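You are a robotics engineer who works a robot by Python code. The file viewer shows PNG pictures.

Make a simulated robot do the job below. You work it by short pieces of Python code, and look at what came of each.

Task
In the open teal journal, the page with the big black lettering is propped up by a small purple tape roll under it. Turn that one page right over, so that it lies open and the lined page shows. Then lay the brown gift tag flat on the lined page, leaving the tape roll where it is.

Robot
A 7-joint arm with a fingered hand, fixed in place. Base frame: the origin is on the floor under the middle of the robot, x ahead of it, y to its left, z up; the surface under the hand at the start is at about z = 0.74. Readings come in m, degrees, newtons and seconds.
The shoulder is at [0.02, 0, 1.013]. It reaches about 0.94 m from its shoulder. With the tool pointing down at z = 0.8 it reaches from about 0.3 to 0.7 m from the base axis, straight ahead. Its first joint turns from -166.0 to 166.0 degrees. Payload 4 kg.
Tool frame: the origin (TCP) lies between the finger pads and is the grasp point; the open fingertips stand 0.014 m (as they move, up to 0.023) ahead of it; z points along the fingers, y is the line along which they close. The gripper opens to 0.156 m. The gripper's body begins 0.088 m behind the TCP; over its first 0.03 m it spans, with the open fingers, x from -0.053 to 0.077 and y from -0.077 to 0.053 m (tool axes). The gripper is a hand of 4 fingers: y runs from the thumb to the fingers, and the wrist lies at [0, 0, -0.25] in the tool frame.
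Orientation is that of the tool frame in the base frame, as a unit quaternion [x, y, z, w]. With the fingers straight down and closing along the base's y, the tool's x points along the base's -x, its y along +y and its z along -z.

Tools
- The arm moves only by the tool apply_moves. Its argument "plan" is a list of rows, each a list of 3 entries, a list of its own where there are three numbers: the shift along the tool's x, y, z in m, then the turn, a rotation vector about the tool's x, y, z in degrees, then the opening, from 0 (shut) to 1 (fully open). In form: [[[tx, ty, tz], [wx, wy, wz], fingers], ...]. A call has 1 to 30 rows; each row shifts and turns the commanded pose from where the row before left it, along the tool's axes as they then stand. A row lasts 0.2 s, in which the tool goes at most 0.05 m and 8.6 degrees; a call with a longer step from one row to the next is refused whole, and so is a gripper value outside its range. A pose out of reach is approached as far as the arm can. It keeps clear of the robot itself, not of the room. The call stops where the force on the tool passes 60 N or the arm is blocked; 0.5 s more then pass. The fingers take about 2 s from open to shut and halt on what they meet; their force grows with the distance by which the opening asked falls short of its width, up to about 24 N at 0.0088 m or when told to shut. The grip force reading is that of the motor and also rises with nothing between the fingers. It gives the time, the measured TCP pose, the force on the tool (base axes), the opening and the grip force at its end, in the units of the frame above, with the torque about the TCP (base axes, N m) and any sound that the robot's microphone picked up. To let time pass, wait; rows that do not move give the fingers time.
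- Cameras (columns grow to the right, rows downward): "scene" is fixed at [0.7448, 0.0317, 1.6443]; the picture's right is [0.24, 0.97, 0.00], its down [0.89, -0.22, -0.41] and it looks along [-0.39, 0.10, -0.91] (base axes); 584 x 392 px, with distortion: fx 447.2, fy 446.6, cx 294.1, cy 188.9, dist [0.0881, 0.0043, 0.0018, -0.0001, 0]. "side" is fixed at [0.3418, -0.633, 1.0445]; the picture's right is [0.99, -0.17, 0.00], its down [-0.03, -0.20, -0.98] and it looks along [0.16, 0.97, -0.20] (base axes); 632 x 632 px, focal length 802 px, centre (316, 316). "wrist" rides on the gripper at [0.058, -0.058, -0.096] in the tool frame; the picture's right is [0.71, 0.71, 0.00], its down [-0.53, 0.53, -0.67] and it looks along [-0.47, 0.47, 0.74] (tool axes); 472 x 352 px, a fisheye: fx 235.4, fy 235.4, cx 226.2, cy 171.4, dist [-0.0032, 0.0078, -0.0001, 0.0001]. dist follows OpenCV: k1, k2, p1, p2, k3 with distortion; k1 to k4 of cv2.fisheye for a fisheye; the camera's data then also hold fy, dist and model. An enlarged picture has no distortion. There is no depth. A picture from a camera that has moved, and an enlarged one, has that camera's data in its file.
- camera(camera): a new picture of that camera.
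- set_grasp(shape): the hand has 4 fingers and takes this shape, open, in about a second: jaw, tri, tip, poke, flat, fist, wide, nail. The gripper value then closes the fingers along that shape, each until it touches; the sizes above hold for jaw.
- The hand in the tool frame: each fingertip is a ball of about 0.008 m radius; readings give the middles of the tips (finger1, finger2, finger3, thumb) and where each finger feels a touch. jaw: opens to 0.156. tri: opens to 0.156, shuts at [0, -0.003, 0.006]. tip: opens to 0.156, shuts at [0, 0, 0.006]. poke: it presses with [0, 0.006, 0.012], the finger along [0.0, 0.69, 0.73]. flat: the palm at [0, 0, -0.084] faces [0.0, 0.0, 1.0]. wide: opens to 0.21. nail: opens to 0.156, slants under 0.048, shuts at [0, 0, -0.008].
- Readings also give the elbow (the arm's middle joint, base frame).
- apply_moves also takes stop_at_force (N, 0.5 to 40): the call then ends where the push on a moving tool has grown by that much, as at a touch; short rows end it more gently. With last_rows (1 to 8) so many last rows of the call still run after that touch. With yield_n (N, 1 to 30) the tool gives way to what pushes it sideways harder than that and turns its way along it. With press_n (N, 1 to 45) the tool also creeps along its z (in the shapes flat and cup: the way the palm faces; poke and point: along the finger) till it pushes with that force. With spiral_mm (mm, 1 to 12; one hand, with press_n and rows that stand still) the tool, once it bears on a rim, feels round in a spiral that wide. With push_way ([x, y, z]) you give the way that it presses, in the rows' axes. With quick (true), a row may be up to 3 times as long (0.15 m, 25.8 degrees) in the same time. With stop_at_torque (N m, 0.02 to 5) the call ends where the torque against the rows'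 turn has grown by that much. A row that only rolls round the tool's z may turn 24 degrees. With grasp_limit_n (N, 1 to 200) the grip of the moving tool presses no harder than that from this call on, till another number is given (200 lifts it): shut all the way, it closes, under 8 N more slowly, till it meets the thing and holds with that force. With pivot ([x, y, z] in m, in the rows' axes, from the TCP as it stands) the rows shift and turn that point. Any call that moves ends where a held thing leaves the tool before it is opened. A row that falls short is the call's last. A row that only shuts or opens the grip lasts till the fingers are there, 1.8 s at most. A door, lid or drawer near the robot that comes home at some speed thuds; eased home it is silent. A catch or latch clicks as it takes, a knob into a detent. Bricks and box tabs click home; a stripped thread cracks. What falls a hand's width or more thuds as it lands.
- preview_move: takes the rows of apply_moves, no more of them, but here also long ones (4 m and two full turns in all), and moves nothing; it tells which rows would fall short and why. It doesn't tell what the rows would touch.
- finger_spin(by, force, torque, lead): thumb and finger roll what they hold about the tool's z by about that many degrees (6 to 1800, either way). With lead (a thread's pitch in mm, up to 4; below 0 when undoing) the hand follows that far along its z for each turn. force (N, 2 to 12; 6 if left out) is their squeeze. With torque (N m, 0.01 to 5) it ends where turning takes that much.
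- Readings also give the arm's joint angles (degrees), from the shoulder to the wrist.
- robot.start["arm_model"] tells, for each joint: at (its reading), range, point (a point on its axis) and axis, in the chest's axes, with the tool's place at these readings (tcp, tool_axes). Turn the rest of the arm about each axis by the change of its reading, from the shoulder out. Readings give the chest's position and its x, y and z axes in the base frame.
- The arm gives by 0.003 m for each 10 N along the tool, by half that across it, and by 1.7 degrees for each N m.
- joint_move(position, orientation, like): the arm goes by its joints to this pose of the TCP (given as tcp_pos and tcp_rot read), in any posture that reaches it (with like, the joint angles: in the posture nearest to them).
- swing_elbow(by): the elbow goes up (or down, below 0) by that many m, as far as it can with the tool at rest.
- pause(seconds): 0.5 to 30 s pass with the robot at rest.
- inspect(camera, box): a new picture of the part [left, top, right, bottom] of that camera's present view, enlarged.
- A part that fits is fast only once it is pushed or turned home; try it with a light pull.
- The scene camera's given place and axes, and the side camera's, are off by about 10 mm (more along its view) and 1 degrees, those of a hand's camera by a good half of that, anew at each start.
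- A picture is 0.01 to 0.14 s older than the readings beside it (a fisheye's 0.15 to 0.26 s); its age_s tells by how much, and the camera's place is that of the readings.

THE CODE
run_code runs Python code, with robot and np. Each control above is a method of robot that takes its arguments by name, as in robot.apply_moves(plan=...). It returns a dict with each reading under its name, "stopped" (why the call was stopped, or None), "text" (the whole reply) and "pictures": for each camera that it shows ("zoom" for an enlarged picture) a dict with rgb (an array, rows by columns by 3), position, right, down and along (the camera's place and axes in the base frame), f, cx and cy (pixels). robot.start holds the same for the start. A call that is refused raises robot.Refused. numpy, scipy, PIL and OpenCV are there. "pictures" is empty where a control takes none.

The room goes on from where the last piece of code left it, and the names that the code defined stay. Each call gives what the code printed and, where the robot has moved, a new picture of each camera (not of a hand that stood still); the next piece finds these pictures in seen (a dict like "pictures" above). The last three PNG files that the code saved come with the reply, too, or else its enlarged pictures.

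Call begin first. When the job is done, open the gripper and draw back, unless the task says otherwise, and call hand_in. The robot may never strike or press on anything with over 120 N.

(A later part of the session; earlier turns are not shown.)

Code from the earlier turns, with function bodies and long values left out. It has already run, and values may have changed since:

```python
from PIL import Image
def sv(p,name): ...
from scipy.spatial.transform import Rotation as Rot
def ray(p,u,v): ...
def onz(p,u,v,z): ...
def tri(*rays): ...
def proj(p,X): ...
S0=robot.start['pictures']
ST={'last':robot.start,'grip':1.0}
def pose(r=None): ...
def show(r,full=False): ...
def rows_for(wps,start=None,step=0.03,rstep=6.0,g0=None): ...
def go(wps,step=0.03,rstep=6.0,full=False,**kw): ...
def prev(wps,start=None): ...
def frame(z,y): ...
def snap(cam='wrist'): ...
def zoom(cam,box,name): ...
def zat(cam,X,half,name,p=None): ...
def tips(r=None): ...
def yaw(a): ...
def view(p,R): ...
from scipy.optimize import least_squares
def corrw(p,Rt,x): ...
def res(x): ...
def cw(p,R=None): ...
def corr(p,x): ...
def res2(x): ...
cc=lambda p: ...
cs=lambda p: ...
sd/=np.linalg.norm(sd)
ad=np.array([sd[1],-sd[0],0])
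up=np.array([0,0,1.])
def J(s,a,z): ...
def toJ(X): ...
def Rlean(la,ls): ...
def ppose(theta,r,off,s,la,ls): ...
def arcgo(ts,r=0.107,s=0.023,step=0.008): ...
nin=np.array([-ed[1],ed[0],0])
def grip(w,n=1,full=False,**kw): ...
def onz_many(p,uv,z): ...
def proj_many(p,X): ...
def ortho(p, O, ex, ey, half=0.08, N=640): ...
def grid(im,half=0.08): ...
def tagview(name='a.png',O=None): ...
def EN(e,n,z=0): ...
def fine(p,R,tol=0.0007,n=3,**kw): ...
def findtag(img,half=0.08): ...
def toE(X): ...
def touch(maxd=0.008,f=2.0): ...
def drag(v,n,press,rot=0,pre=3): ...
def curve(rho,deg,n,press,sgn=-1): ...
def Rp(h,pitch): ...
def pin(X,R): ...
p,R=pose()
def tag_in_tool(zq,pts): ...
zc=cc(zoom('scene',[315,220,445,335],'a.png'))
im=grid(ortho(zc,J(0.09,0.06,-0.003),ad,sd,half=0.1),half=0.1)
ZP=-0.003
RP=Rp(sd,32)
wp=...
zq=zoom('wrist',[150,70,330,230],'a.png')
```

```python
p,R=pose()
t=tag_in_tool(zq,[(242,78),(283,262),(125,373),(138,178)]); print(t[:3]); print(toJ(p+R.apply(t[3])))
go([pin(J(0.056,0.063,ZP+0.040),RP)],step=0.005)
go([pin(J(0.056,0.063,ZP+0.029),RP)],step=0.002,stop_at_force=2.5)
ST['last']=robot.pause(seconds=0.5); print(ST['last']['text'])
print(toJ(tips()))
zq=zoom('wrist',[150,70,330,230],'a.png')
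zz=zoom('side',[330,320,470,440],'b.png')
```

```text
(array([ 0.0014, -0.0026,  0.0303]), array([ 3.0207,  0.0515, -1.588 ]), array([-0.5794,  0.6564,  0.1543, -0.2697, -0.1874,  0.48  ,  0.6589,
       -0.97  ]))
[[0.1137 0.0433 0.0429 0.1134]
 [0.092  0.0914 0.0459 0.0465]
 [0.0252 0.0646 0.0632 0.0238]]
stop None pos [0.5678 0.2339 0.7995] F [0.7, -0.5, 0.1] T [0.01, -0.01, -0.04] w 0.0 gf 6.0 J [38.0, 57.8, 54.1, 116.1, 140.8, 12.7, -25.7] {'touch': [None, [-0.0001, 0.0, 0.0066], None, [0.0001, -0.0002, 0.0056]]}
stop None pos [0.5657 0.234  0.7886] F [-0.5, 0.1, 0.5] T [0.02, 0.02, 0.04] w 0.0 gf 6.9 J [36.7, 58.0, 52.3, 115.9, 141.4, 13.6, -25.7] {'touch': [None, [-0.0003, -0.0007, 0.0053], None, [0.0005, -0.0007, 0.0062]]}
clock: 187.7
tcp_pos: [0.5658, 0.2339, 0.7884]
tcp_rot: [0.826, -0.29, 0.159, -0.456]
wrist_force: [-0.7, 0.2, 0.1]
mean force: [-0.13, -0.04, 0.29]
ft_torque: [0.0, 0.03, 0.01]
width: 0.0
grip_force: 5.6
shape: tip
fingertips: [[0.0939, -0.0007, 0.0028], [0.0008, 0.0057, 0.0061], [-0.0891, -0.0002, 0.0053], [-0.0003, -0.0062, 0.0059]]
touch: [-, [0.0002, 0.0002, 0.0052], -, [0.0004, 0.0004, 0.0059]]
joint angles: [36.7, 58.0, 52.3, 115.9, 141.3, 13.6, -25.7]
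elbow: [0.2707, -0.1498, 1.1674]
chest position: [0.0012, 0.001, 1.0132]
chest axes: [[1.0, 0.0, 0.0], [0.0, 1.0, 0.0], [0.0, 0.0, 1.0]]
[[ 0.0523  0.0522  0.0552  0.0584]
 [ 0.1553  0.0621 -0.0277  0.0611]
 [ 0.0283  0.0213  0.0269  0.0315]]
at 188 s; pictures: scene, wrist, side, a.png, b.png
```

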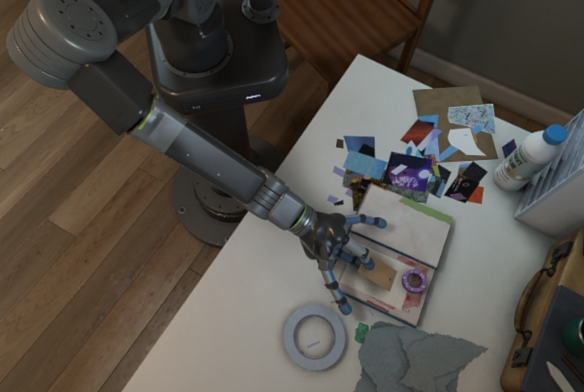

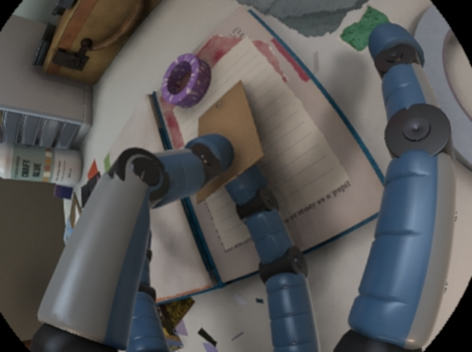

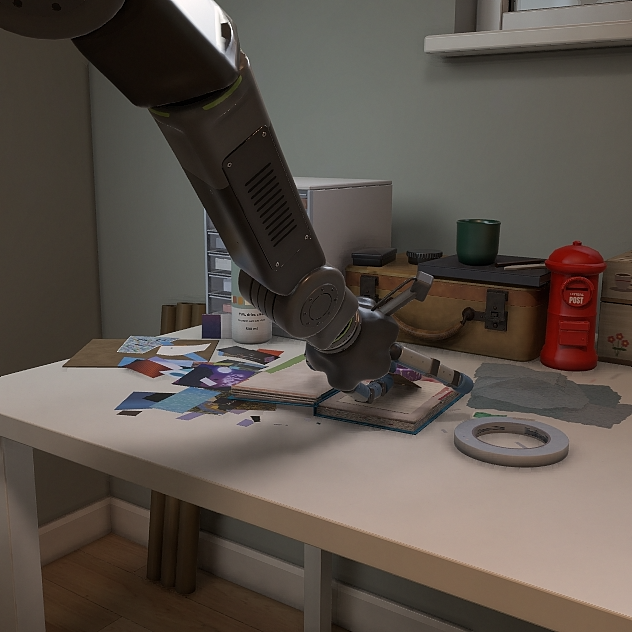

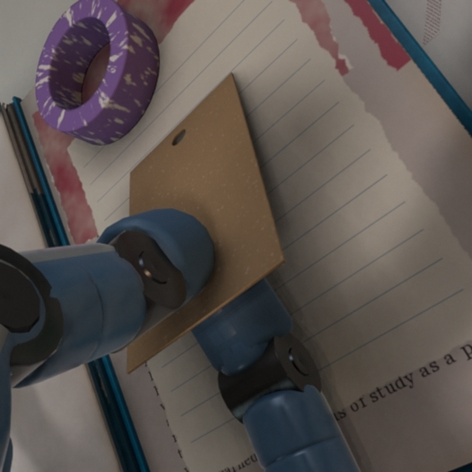

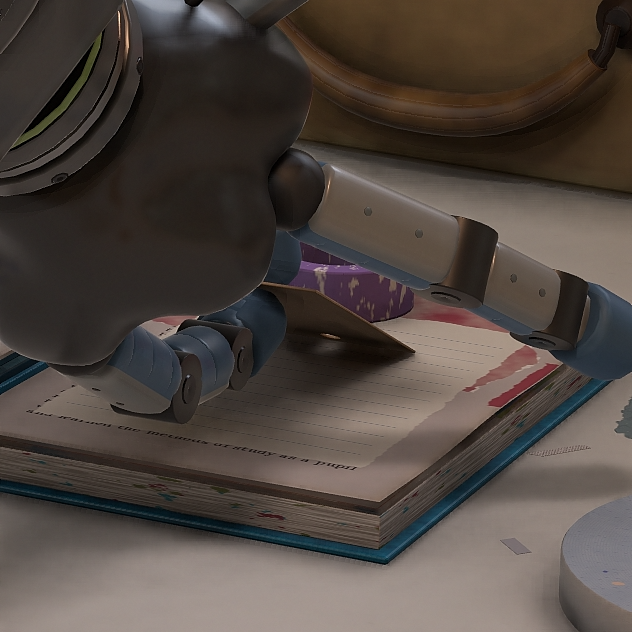

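```python
grip(0.007,3,full=True)
print(toJ(tips()))
zq=zoom('wrist',[150,70,330,230],'a.png')
zz=zoom('side',[330,320,470,440],'b.png')
```

```text
clock: 189.5
tcp_pos: [0.5658, 0.2339, 0.7884]
tcp_rot: [0.826, -0.29, 0.159, -0.456]
wrist_force: [-0.1, -0.5, 0.3]
mean force: [-0.27, -0.19, -0.05]
ft_torque: [0.0, 0.01, -0.01]
width: 0.0069
grip_force: 0.0
shape: tip
fingertips: [[0.1109, 0.0005, -0.0081], [0.0004, 0.011, 0.0059], [-0.1129, -0.0003, -0.0101], [0.0005, -0.011, 0.0058]]
joint angles: [36.7, 58.0, 52.3, 115.9, 141.3, 13.6, -25.7]
elbow: [0.2707, -0.1498, 1.1674]
joints allow a turn about the tool's z of: [220.0, -200.0]
chest position: [0.0012, 0.001, 1.0132]
chest axes: [[1.0, 0.0, 0.0], [0.0, 1.0, 0.0], [0.0, 0.0, 1.0]]
[[0.1109, 0.0005, -0.0081], [0.0004, 0.011, 0.0059], [-0.1129, -0.0003, -0.0101], [0.0005, -0.011, 0.0058]] None
[[ 0.0423  0.0492  0.0424  0.0609]
 [ 0.1722  0.0617 -0.0516  0.0619]
 [ 0.0331  0.0169  0.0352  0.0356]]
at 190 s; pictures: scene, wrist, side, a.png, b.png
```

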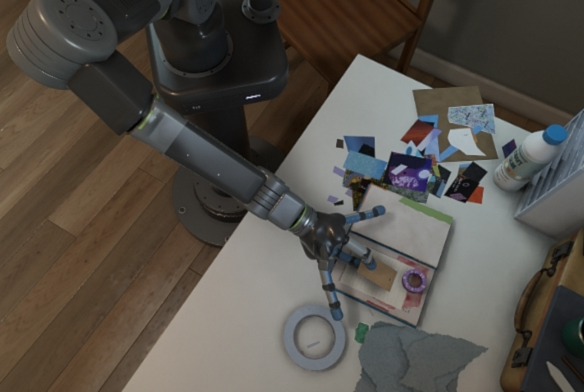

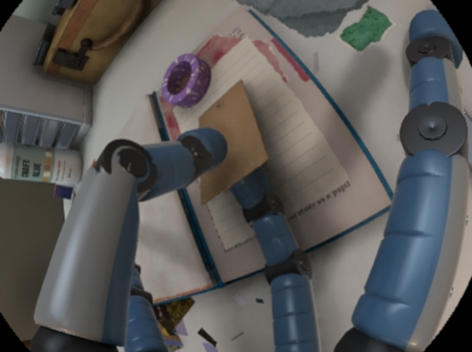

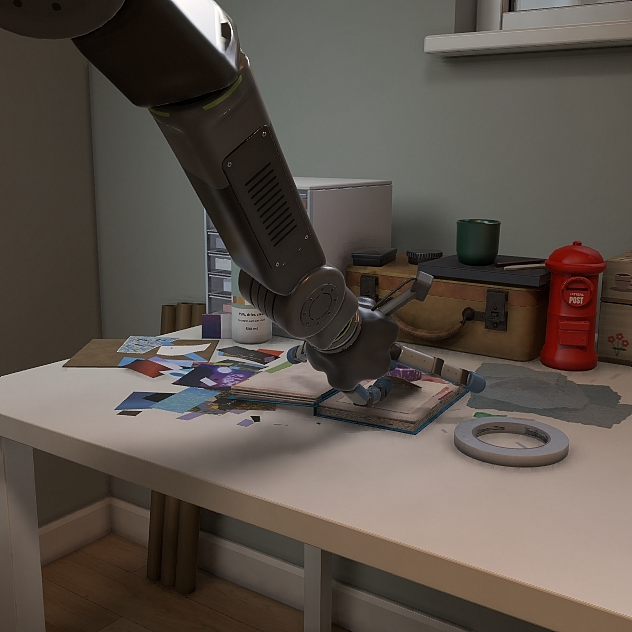

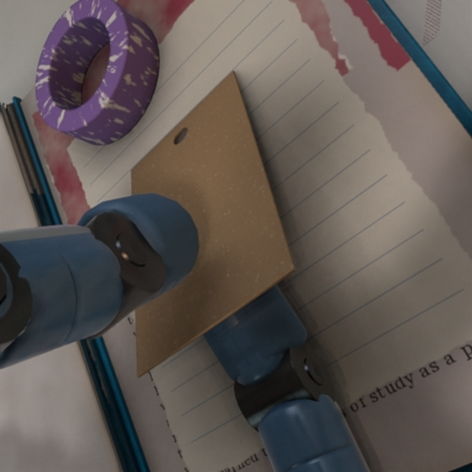

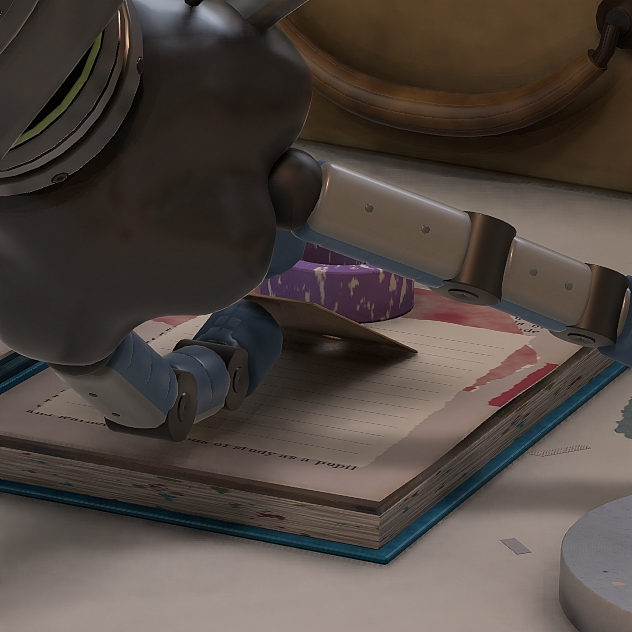

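```python
def rel(v,n,**kw):
    p,R=pose(); d=R.inv().apply(np.array(v)/n).tolist()
    r=robot.apply_moves(plan=[[d,[0,0,0],ST['grip']]]*n,**kw); show(r); return r
rel(-0.012*sd+0.0005*up,4)
ST['last']=robot.pause(seconds=0.5)
print(toJ(tips()))
zq=zoom('wrist',[150,70,330,230],'a.png')
zz=zoom('side',[330,320,470,440],'b.png')
```

```text
stop None pos [0.5583 0.2228 0.7881] F [-0.9, -0.1, 0.2] T [-0.01, 0.04, 0.04] w 0.0069 gf 0.2 J [38.8, 57.5, 52.8, 117.9, 140.2, 14.0, -25.5] {}
[[ 0.0263  0.0359  0.0291  0.0476]
 [ 0.1764  0.0628 -0.0505  0.063 ]
 [ 0.0341  0.0166  0.0349  0.0353]]
at 191 s; pictures: scene, wrist, side, a.png, b.png
```

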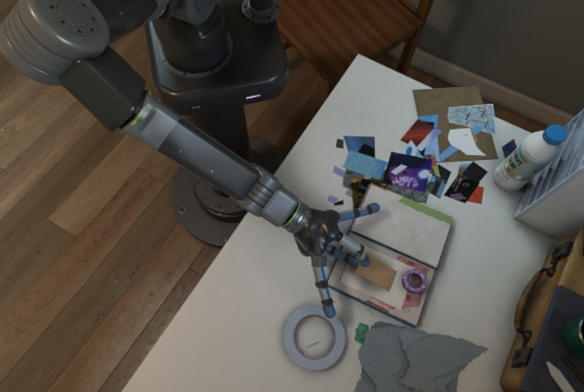

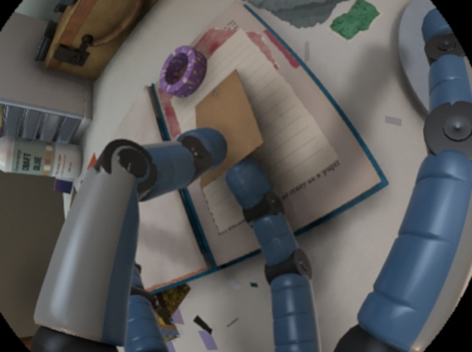

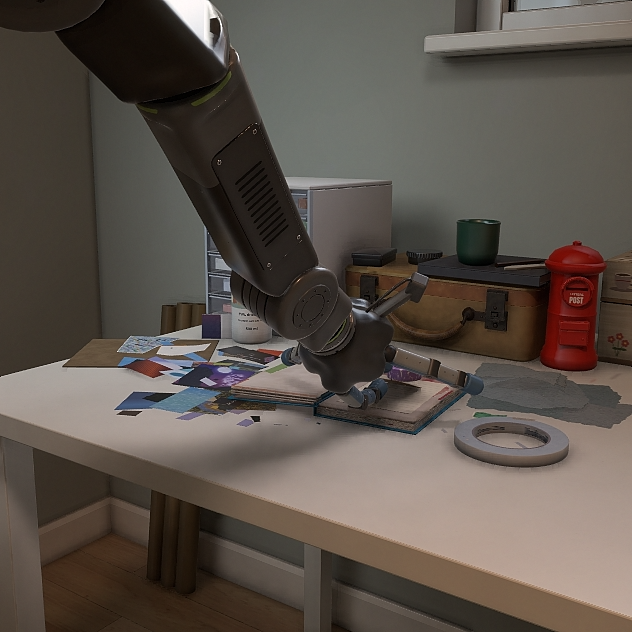

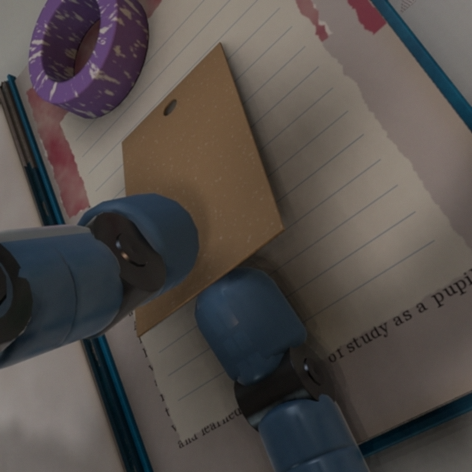

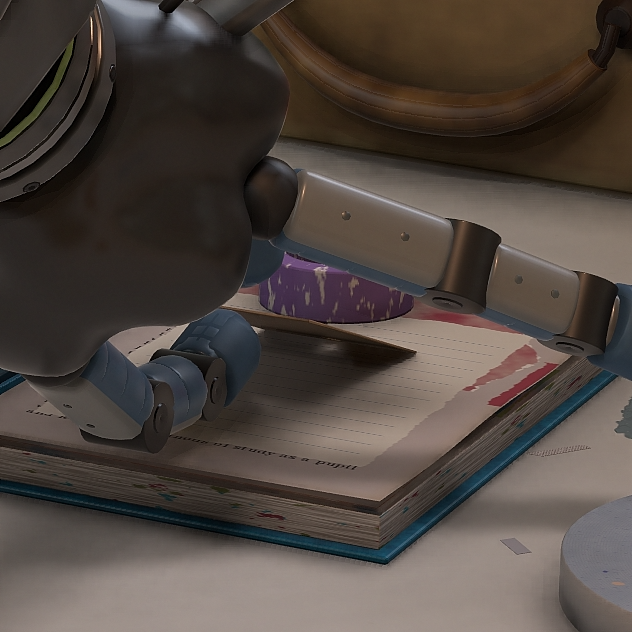

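```python
r=rel(-0.014*sd,7); print(r['text'])
r=rel(-0.015*sd+0.006*up,3)
ST['last']=robot.pause(seconds=0.5)
zq=zoom('wrist',[130,40,330,220],'a.png')
zz=zoom('side',[330,320,470,440],'b.png')
```

```text
stop None pos [0.5523 0.2128 0.7878] F [0.8, -0.5, -0.8] T [-0.03, 0.0, 0.0] w 0.0069 gf 0.1 J [41.3, 57.4, 53.4, 119.7, 138.6, 14.1, -25.3] {}
clock: 192.9
tcp_pos: [0.5523, 0.2128, 0.7878]
tcp_rot: [0.826, -0.29, 0.159, -0.456]
wrist_force: [0.8, -0.5, -0.8]
ft_torque: [-0.03, 0.0, 0.0]
width: 0.0069
grip_force: 0.1
shape: tip
fingertips: [[0.114, 0.0009, -0.0111], [0.0004, 0.011, 0.0059], [-0.1129, -0.0003, -0.0101], [0.0005, -0.011, 0.0058]]
joint angles: [41.3, 57.4, 53.4, 119.7, 138.6, 14.1, -25.3]
elbow: [0.2568, -0.1666, 1.1682]
joints allow a turn about the tool's z of: [230.0, -200.0]
chest position: [0.0012, 0.001, 1.0132]
chest axes: [[1.0, 0.0, 0.0], [0.0, 1.0, 0.0], [0.0, 0.0, 1.0]]
stop None pos [0.5431 0.2005 0.7933] F [-0.5, -0.2, 1.5] T [-0.02, -0.01, 0.0] w 0.0069 gf 0.1 J [44.6, 56.5, 54.8, 122.0, 137.1, 13.7, -24.8] {}
at 194 s; pictures: scene, wrist, side, a.png, b.png
```

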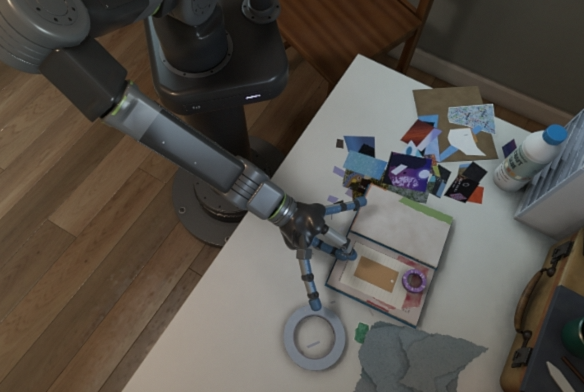

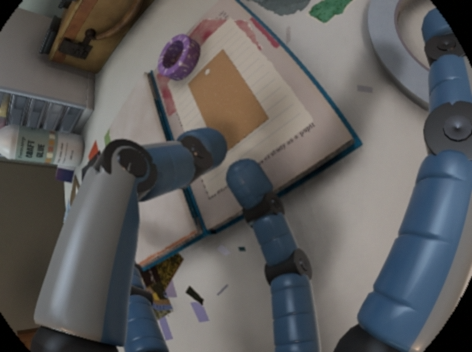

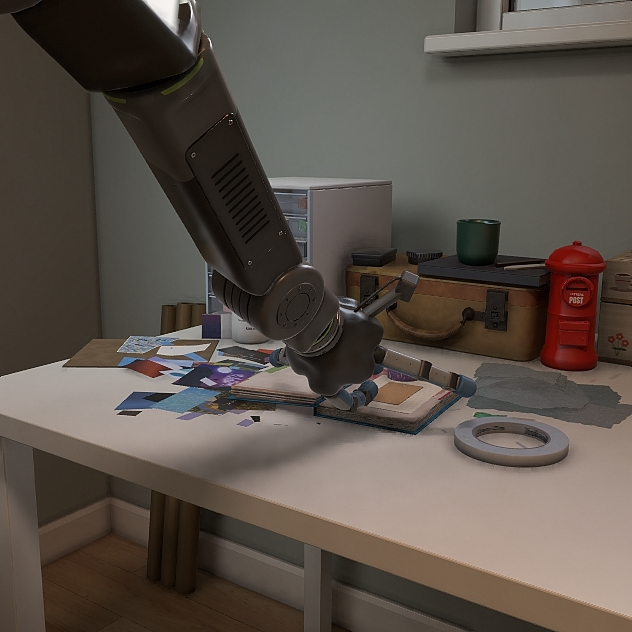

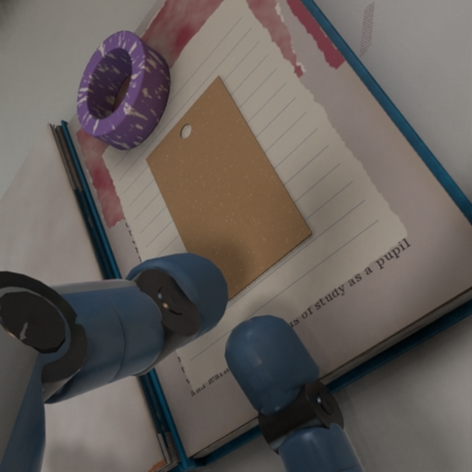

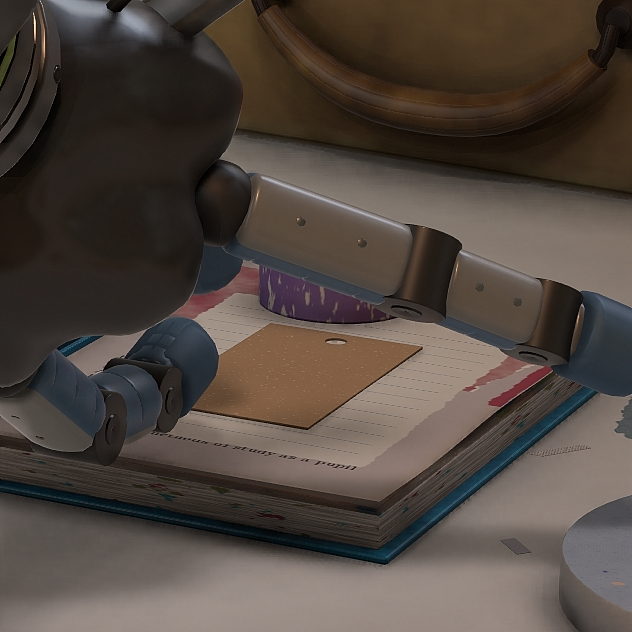

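```python
p,R=pose()
go([(p+[0,0,0.08]-0.02*sd,R),([0.48,0.05,1.0],Rp(sd,60))],step=0.02)
grip(0.156,3)
r=robot.pause(seconds=2); show(r)
za=zoom('scene',[310,170,470,340],'a.png')
zb=zoom('side',[210,300,490,460],'b.png')
now=snap('scene')
Image.fromarray(np.hstack([S0['scene']['rgb'],now['rgb']]).astype(np.uint8)).save('c.png')
```

```text
stop None pos [0.4815 0.0496 1.0013] F [-1.1, -0.1, -0.3] T [0.02, 0.02, -0.02] w 0.0069 gf 0.1 J [82.9, 48.0, 103.1, 114.5, 144.4, -54.6, -22.0] {}
stop None pos [0.4817 0.0501 1.0012] F [-0.6, 0.7, 0.8] T [0.0, 0.0, 0.0] w 0.1558 gf 0.0 J [82.8, 48.0, 103.1, 114.4, 144.4, -54.5, -22.0] {}
[[0.114, 0.0009, -0.0111], [-0.0004, 0.086, 0.0065], [-0.1129, -0.0003, -0.0101], [-0.0003, -0.0856, 0.0062]] None
stop None pos [0.4817 0.0501 1.0011] F [0.1, 0.0, 0.2] T [0.0, 0.0, 0.01] w 0.1558 gf 0.2 J [82.8, 48.0, 103.1, 114.4, 144.4, -54.5, -22.0] {}
at 202 s; pictures: scene, wrist, side, a.png, b.png, c.png
```

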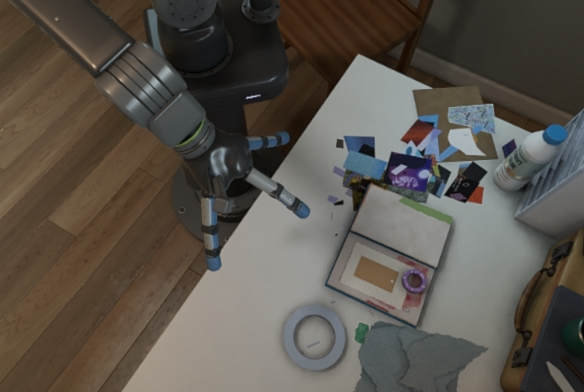

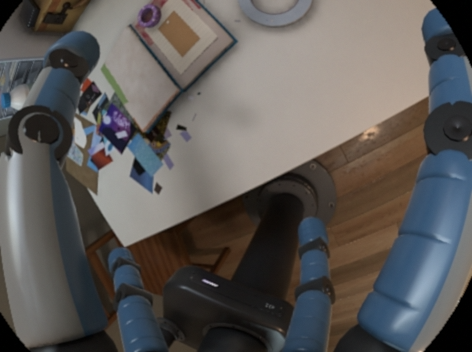

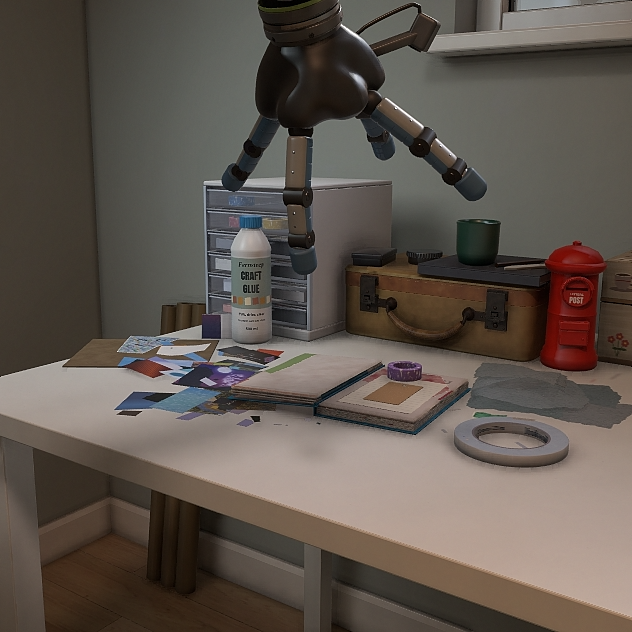

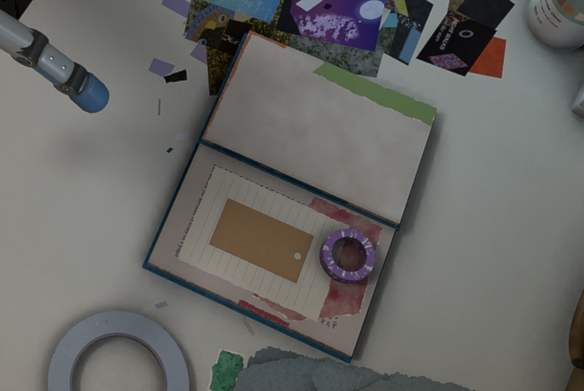

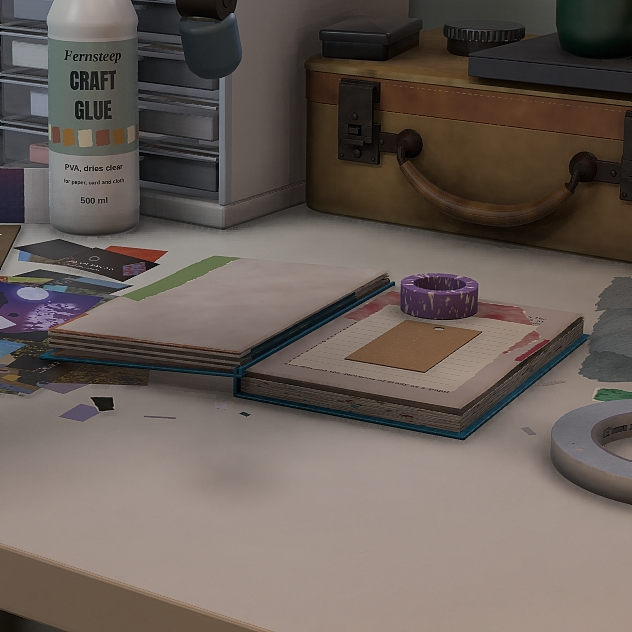

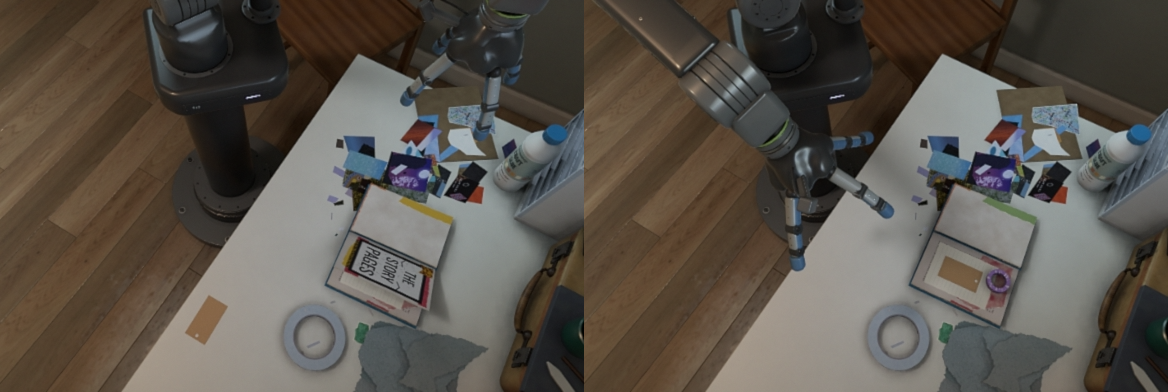

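Request:
hand_in()

```text
Handed in.
```

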